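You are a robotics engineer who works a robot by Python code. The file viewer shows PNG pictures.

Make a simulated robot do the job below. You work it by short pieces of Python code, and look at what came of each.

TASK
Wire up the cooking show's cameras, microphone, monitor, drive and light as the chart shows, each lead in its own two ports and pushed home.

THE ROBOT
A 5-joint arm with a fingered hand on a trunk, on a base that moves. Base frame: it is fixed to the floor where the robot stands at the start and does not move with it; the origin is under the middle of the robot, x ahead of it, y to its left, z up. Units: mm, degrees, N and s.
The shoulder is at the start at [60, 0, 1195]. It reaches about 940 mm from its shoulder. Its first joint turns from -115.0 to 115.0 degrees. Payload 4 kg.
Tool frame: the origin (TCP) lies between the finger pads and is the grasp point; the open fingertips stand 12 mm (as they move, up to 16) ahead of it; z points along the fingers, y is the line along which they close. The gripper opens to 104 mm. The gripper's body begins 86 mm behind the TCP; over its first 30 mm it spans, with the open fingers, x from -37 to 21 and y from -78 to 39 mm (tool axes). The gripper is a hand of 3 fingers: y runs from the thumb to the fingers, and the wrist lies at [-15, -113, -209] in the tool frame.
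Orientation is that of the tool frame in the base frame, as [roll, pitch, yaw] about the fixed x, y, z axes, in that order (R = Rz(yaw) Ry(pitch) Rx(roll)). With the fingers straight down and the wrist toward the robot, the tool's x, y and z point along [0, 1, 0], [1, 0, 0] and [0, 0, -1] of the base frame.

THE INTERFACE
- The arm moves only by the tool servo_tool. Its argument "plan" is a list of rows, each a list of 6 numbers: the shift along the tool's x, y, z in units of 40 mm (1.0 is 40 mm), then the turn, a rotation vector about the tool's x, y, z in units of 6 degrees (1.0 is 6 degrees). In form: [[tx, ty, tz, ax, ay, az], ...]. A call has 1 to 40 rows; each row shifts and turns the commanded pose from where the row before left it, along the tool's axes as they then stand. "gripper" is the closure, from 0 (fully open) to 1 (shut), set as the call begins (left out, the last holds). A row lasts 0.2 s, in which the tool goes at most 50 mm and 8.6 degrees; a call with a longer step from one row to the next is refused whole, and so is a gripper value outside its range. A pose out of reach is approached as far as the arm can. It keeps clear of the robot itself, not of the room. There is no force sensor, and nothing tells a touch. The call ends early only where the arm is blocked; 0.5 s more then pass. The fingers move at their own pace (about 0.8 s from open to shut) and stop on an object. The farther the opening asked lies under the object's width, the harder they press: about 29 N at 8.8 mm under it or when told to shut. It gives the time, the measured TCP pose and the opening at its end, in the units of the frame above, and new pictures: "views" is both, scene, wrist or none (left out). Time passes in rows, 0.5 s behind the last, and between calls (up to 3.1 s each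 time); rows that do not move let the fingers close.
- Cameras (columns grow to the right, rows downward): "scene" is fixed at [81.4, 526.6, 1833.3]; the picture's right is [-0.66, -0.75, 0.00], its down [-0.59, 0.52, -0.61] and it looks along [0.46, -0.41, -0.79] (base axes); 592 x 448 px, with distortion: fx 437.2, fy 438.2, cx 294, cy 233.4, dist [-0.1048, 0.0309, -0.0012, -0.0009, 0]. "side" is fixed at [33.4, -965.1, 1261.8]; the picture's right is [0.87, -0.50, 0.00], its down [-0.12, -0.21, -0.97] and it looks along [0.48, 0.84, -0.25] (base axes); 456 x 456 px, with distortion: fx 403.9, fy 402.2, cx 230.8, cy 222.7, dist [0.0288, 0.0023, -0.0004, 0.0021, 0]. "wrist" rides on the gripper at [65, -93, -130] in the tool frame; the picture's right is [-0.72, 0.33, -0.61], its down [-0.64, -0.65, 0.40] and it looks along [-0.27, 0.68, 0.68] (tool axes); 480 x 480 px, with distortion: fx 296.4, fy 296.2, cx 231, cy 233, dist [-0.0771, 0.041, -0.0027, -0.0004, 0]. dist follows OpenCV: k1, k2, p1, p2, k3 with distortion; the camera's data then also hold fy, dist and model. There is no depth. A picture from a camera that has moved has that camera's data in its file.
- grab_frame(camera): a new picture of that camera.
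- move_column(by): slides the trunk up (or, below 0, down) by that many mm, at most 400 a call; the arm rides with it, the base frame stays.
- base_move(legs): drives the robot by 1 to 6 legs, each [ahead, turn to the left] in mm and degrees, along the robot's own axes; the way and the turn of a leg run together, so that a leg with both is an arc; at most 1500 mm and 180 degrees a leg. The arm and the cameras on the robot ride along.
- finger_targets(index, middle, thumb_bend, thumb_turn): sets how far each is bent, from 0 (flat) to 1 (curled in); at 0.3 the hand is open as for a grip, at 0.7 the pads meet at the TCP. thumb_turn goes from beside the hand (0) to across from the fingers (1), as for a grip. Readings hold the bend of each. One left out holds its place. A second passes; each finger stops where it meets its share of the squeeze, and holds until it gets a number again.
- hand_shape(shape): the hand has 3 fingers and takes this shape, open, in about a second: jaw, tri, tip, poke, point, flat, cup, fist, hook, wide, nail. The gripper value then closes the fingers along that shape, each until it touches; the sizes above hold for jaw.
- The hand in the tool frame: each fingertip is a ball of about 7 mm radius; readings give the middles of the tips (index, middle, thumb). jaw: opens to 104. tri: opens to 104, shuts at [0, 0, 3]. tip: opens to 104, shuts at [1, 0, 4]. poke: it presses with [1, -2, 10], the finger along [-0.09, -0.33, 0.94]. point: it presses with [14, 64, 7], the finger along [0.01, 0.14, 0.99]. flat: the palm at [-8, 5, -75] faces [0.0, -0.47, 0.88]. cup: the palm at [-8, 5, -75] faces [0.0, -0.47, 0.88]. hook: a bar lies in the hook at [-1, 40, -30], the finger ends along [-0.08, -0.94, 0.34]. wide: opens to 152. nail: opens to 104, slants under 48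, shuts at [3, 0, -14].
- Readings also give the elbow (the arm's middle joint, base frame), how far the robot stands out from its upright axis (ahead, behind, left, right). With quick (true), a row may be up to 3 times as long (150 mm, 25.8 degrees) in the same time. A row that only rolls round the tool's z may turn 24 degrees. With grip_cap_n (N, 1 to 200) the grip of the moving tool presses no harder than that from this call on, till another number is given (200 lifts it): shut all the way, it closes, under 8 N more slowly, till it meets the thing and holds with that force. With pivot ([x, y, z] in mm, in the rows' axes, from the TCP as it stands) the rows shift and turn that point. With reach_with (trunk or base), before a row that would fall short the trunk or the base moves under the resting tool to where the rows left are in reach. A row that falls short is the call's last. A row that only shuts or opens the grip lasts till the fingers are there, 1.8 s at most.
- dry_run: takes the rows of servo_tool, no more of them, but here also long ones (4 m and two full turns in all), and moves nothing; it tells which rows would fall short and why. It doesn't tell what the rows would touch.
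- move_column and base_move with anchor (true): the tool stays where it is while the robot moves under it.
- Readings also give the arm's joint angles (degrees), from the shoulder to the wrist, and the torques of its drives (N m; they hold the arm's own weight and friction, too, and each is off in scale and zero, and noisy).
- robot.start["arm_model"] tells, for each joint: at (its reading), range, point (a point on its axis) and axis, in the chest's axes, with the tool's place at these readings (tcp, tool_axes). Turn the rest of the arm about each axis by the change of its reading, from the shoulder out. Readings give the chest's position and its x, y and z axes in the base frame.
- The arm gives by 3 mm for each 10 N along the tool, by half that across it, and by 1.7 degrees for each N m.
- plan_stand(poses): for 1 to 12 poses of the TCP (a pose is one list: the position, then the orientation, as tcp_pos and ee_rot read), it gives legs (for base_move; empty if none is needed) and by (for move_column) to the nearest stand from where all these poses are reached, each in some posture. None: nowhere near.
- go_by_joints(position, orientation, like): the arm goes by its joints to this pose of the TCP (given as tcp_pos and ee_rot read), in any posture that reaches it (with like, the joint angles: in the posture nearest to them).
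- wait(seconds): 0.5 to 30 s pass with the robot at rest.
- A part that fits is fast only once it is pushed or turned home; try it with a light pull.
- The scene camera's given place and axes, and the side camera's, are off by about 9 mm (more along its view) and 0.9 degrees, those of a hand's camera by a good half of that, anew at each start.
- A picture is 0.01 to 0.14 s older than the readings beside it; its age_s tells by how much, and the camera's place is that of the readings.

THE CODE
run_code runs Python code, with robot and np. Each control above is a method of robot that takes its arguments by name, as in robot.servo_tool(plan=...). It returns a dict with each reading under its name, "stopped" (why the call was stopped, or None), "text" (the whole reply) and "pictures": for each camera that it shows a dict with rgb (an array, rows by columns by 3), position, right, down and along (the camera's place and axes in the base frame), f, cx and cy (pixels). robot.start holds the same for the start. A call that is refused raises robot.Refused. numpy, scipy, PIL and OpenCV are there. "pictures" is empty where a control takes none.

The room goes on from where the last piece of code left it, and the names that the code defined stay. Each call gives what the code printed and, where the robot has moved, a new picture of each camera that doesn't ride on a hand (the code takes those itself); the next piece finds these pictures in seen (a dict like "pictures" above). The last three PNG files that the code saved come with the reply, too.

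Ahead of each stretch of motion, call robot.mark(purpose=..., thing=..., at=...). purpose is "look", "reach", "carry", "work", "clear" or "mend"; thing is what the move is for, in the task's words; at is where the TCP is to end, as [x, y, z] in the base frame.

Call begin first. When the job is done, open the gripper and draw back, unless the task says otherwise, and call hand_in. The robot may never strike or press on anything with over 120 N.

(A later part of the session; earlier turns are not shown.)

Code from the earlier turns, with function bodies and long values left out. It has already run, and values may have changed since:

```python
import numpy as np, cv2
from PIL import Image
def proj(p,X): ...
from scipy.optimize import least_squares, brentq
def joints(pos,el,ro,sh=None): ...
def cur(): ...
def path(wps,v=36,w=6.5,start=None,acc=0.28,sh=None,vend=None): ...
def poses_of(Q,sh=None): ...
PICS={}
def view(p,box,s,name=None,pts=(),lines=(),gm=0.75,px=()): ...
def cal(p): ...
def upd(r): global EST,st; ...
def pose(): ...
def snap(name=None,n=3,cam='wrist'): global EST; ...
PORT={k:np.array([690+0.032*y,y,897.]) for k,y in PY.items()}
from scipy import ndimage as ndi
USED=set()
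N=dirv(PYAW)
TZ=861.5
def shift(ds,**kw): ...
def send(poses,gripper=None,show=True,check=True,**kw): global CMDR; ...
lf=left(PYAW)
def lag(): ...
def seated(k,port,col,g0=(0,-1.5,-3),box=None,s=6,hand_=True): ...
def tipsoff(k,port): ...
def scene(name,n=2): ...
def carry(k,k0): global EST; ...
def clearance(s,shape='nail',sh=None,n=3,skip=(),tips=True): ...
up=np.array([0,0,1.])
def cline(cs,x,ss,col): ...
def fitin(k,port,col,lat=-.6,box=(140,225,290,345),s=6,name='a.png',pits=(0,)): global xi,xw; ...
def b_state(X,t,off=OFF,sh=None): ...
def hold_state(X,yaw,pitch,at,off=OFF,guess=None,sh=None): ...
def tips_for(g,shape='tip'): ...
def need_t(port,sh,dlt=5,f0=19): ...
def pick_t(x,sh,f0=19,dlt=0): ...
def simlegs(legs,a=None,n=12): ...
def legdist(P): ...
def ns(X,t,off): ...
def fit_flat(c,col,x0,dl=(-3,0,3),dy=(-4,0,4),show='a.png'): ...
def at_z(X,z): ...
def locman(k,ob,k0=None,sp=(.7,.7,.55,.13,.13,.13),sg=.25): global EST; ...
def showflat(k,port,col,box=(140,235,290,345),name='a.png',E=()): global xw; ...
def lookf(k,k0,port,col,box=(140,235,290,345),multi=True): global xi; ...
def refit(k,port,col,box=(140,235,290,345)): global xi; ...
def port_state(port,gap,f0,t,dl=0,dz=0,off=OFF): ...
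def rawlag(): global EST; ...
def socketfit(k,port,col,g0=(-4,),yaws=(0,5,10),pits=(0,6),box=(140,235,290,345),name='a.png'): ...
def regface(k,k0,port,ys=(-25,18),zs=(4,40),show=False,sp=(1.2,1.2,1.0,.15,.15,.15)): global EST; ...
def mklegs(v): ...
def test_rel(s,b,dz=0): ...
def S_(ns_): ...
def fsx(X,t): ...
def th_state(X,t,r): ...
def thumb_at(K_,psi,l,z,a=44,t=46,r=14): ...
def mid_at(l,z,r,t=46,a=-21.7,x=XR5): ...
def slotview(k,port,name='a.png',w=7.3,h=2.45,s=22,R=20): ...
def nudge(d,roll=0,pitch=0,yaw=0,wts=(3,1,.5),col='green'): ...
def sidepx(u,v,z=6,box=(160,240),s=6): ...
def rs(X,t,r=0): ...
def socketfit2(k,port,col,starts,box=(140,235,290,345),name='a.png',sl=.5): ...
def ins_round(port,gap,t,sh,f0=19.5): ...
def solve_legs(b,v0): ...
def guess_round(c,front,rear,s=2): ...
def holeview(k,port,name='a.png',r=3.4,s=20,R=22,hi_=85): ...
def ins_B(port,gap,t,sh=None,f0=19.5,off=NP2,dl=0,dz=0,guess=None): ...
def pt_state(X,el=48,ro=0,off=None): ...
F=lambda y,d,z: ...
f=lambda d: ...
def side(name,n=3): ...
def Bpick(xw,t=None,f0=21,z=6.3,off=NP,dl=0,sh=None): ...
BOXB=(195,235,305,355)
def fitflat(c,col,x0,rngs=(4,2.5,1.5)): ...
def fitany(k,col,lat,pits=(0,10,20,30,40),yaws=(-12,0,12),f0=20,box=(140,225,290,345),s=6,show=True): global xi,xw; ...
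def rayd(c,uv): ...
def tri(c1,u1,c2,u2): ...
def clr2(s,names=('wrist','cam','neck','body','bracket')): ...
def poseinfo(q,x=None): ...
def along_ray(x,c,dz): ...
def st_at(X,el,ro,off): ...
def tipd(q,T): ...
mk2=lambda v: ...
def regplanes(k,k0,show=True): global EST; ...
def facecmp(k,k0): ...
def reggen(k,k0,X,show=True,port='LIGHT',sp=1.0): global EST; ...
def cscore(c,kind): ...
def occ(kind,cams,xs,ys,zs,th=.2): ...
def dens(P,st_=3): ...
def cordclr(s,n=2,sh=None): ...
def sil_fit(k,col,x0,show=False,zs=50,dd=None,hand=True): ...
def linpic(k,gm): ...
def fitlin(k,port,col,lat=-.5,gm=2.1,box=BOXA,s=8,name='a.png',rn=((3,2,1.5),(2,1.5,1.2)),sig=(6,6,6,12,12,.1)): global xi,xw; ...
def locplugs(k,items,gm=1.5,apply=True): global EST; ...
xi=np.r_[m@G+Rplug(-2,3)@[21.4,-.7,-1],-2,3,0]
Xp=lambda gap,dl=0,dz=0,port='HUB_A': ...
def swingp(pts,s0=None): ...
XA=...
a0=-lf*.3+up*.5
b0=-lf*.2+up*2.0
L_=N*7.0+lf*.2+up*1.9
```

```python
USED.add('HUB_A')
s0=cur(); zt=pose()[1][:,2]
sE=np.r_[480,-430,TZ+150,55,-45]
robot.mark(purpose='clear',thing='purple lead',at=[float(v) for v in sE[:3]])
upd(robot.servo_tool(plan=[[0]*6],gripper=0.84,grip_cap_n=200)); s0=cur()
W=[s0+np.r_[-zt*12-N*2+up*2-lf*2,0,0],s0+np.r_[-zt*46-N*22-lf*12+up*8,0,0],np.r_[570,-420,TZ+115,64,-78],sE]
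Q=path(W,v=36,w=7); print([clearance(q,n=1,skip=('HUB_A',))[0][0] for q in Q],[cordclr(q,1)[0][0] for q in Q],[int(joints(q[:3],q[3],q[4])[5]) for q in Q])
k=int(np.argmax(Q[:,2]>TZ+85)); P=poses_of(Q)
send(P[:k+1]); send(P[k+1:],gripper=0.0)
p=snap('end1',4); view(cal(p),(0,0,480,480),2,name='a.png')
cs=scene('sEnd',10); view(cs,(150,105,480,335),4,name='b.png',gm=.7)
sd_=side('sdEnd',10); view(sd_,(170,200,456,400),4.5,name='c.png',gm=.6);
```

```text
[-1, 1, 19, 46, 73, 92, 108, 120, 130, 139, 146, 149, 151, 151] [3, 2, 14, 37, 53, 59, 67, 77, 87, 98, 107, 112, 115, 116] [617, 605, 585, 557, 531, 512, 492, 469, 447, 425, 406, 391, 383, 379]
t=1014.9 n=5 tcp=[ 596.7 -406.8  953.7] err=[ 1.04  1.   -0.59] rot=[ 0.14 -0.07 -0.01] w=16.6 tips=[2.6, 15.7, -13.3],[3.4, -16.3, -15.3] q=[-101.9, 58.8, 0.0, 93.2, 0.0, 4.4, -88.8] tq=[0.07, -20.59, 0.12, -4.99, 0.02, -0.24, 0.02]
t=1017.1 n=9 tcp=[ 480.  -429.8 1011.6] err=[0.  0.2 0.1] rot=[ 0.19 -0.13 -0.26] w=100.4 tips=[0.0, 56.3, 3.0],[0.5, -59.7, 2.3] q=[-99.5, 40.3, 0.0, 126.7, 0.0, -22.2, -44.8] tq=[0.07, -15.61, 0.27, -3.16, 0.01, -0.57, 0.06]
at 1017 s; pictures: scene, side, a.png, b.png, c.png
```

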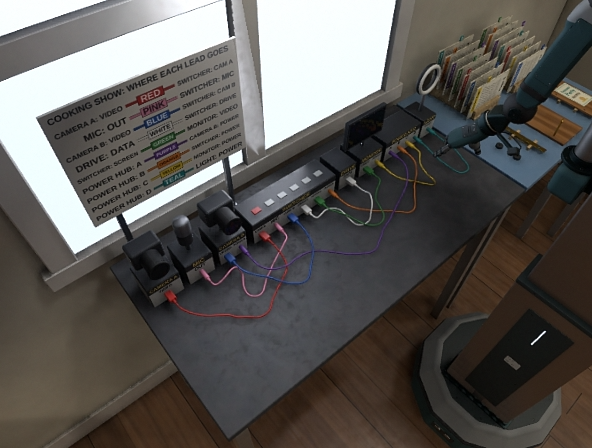

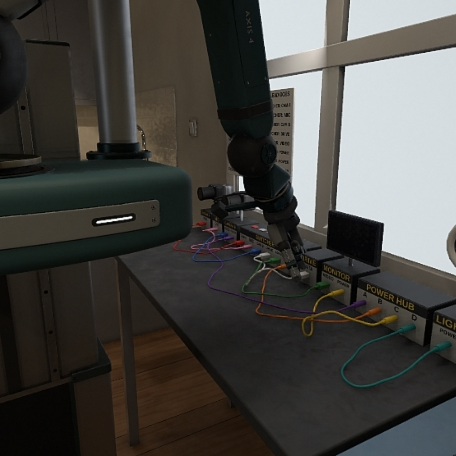

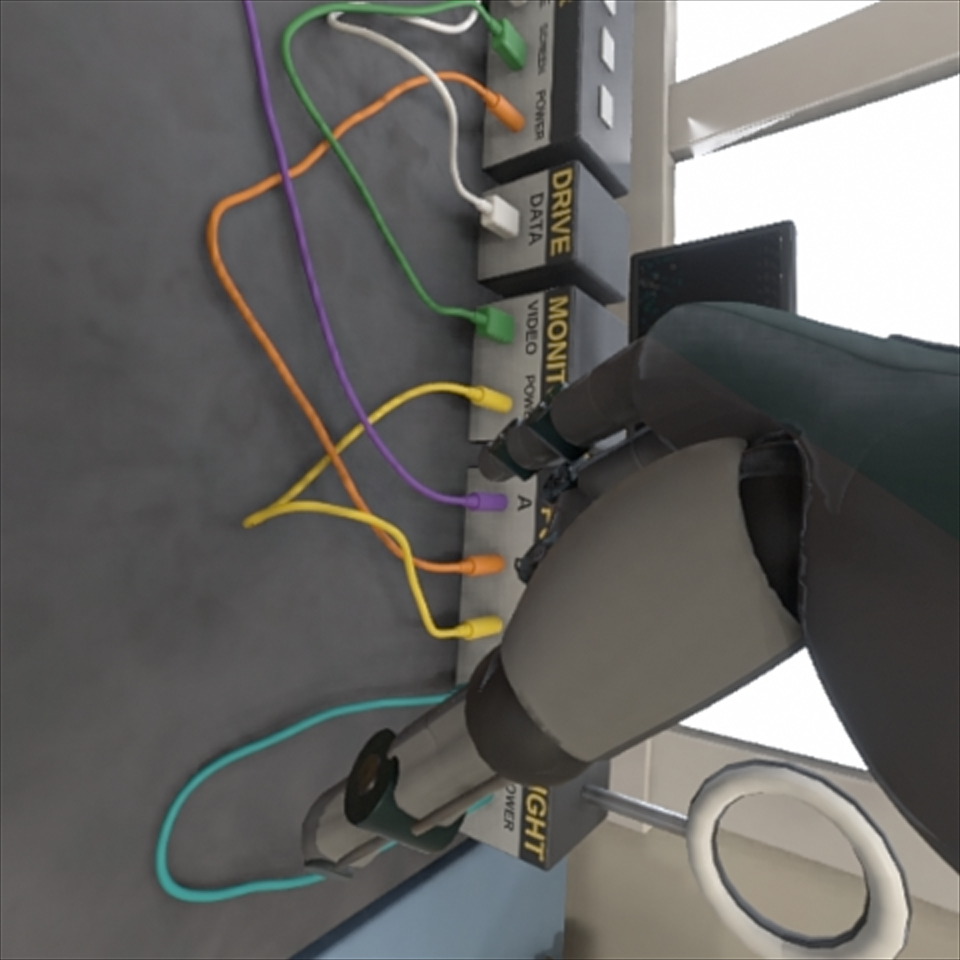

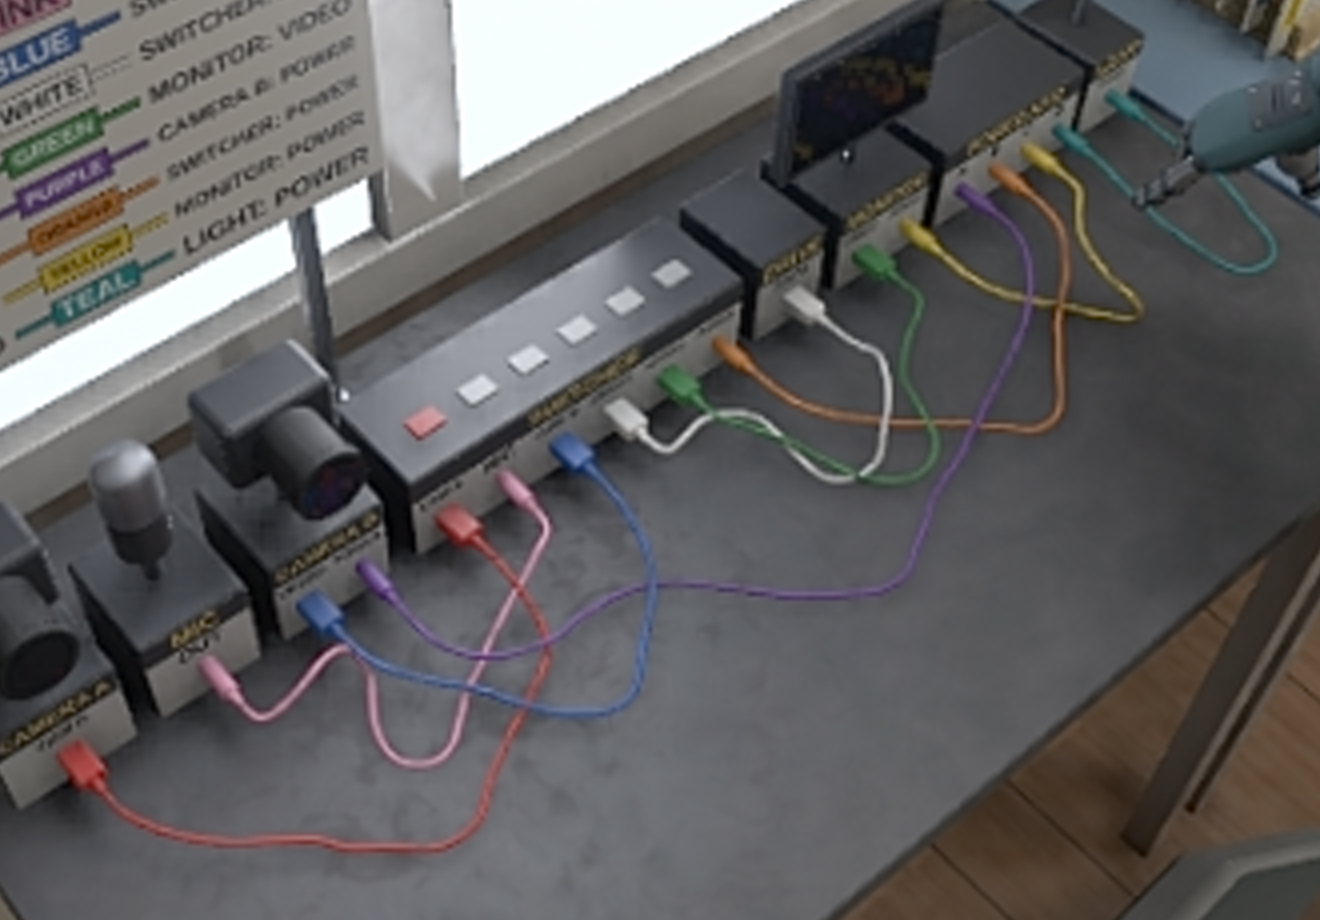

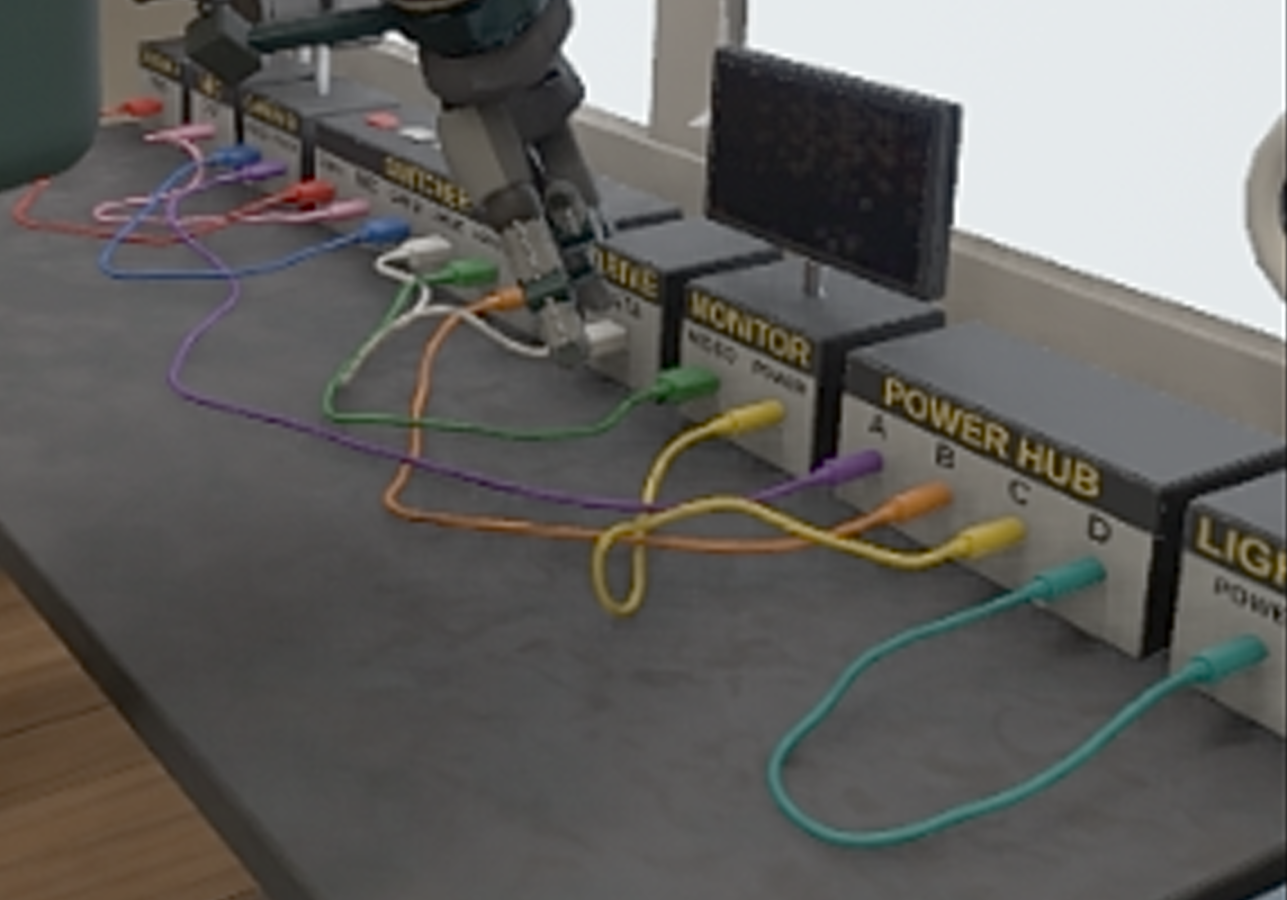

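```python
COL={'CAMA':'red','MIC':'pink','CAMB_V':'blue','CAMB_P':'purple','SW_A':'red','SW_MIC':'pink','SW_B':'blue','SW_DRIVE':'white','SW_SCREEN':'green','SW_POWER':'orange','DRIVE':'white','MON_V':'green','MON_P':'yellow','HUB_A':'purple','HUB_B':'orange','HUB_C':'yellow','HUB_D':'teal','LIGHT':'teal'}
def pshift(c0,c1,port):
    X=np.array([PORT[port]-N*x+lf*y+up*z for x in np.arange(4,38,2.) for y in (-9,-5,0,5,9) for z in (-6,0,6)]); uv=proj(c0,X)+np.ravel(OFFS.get(id(c0),[0,0]))
    f=lambda c: cv2.GaussianBlur(np.log(c['f32'].astype(np.float32)+10),(0,0),.6)
    I0,I1=f(c0),f(c1); smp=lambda I,u: np.stack([ndi.map_coordinates(I[...,k],[u[:,1],u[:,0]],order=3,mode='nearest') for k in range(3)],-1)
    v0=smp(I0,uv); v0=v0-v0.mean(0)
    def r(d): v=smp(I1,uv+d); return (v-v.mean(0)-v0).ravel()
    d=least_squares(r,np.zeros(2),diff_step=None,loss='soft_l1',f_scale=.05).x
    a=np.ravel(proj(c0,PORT[port]+N))-np.ravel(proj(c0,PORT[port])); return d@a/(a@a)
OFFS={}
for ref in ('s410','s414','sc95','sT0','sT8'):
    print(ref,{k:round(float(pshift(PICS[ref],PICS['sEnd'],k)),1) for k in list(PORT)[:{'s410':8,'s414':9,'sc95':12,'sT0':16,'sT8':13}[ref]]})
view(PICS['sEnd'],(30,30,255,235),5,name='a.png',gm=.8)
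Image.fromarray(np.hstack([view(cal(PICS['v1']),(95,15,325,195),3,gm=.8),view(cal(PICS['u1']),(70,0,300,180),3,gm=.8)])).save('b.png')
view(cal(PICS['end1']),(215,0,295,335),5,name='c.png',gm=.8);
```

```text
s410 {'CAMA': -0.1, 'MIC': 0.0, 'CAMB_V': -0.1, 'CAMB_P': 0.1, 'SW_A': -0.4, 'SW_MIC': 0.0, 'SW_B': 0.0, 'SW_DRIVE': 0.6}
s414 {'CAMA': 17.0, 'MIC': 22.8, 'CAMB_V': 17.9, 'CAMB_P': -56.3, 'SW_A': -0.5, 'SW_MIC': -0.0, 'SW_B': -0.2, 'SW_DRIVE': -0.1, 'SW_SCREEN': -10.4}
sc95 {'CAMA': 0.0, 'MIC': 0.2, 'CAMB_V': -0.1, 'CAMB_P': 0.4, 'SW_A': -0.2, 'SW_MIC': 0.3, 'SW_B': 0.0, 'SW_DRIVE': -0.1, 'SW_SCREEN': 0.1, 'SW_POWER': -0.5, 'DRIVE': -0.0, 'MON_V': -0.2}
sT0 {'CAMA': -0.2, 'MIC': -0.4, 'CAMB_V': -0.2, 'CAMB_P': 0.2, 'SW_A': -0.4, 'SW_MIC': 0.2, 'SW_B': -0.1, 'SW_DRIVE': -0.4, 'SW_SCREEN': -0.4, 'SW_POWER': 0.1, 'DRIVE': 0.5, 'MON_V': 0.5, 'MON_P': 0.1, 'HUB_A': 3.5, 'HUB_B': 0.3, 'HUB_C': 0.1}
sT8 {'CAMA': -0.2, 'MIC': -0.1, 'CAMB_V': 0.0, 'CAMB_P': 0.0, 'SW_A': -0.6, 'SW_MIC': -0.0, 'SW_B': 0.1, 'SW_DRIVE': 0.1, 'SW_SCREEN': -0.1, 'SW_POWER': 0.0, 'DRIVE': -0.0, 'MON_V': 0.2, 'MON_P': -0.1}
at 1017 s; pictures: a.png, b.png, c.png
```

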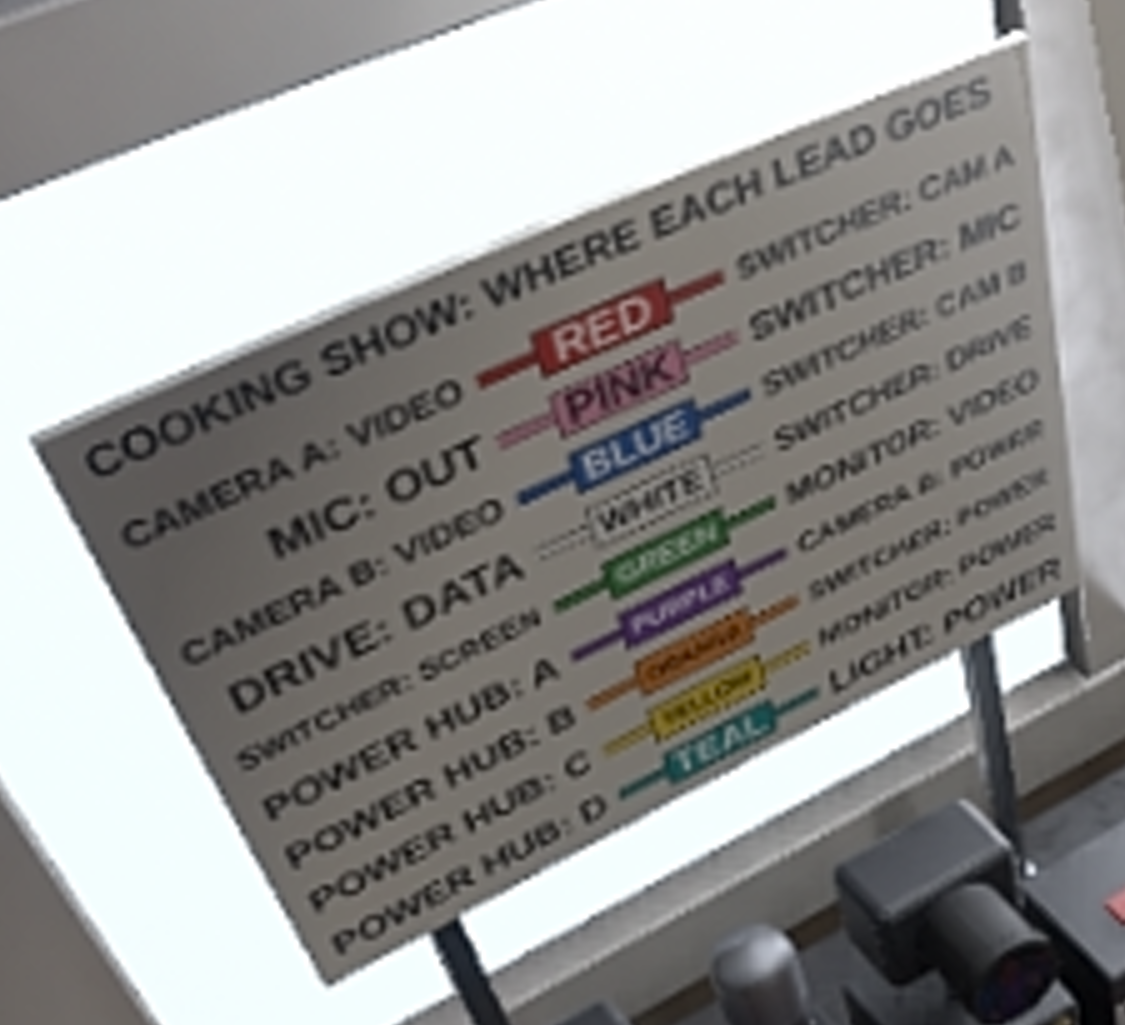

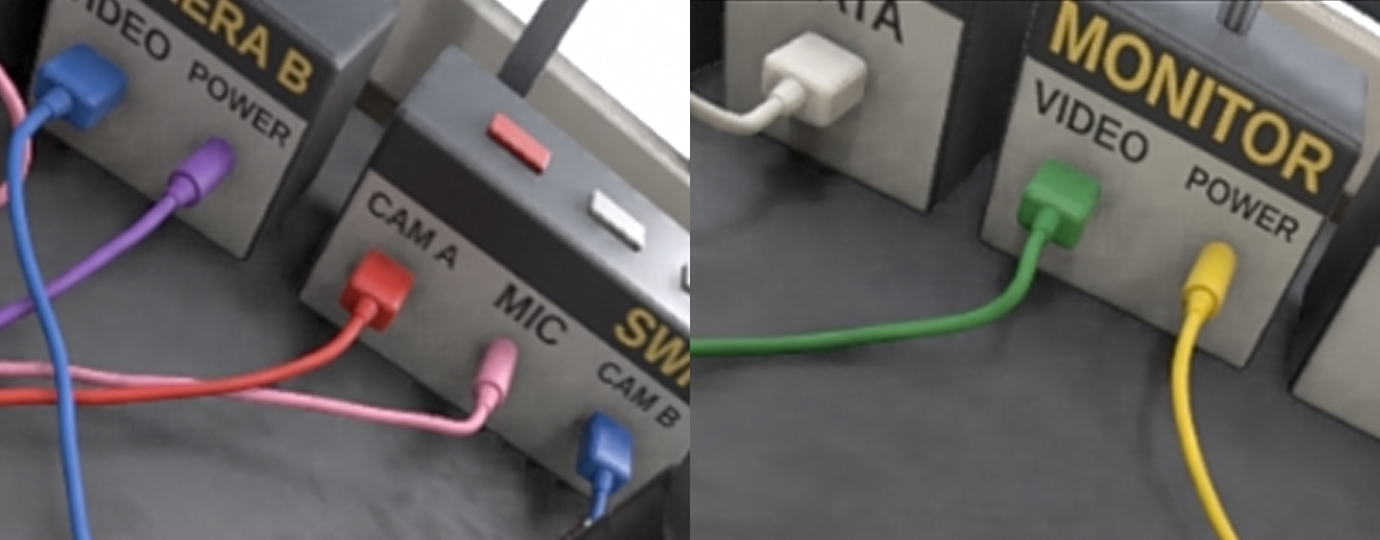

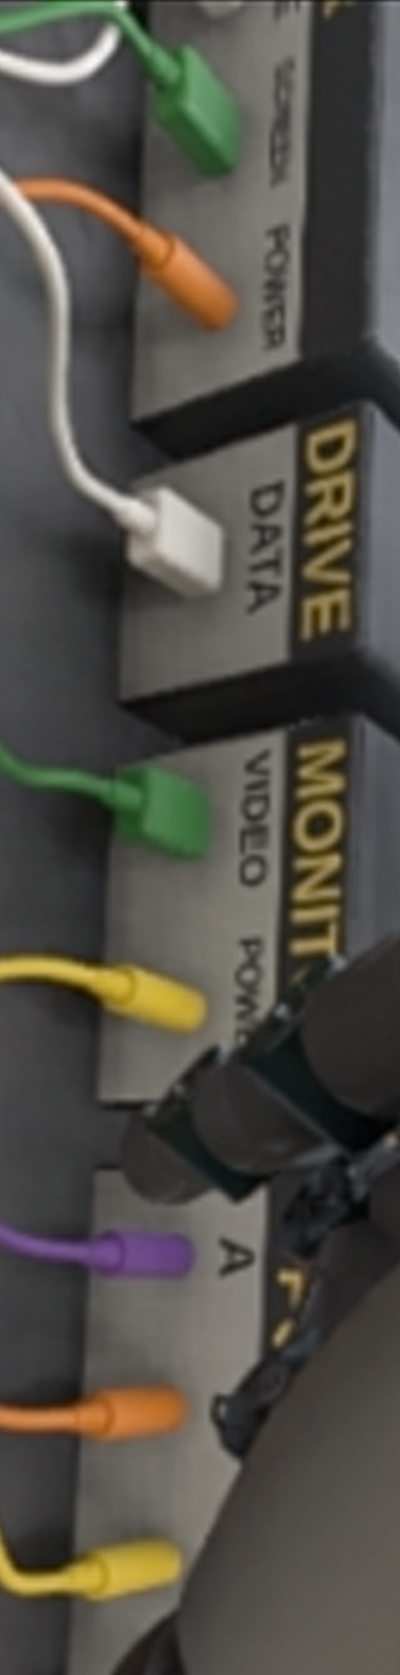

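Request:
hand_in()

```text
Handed in.
```

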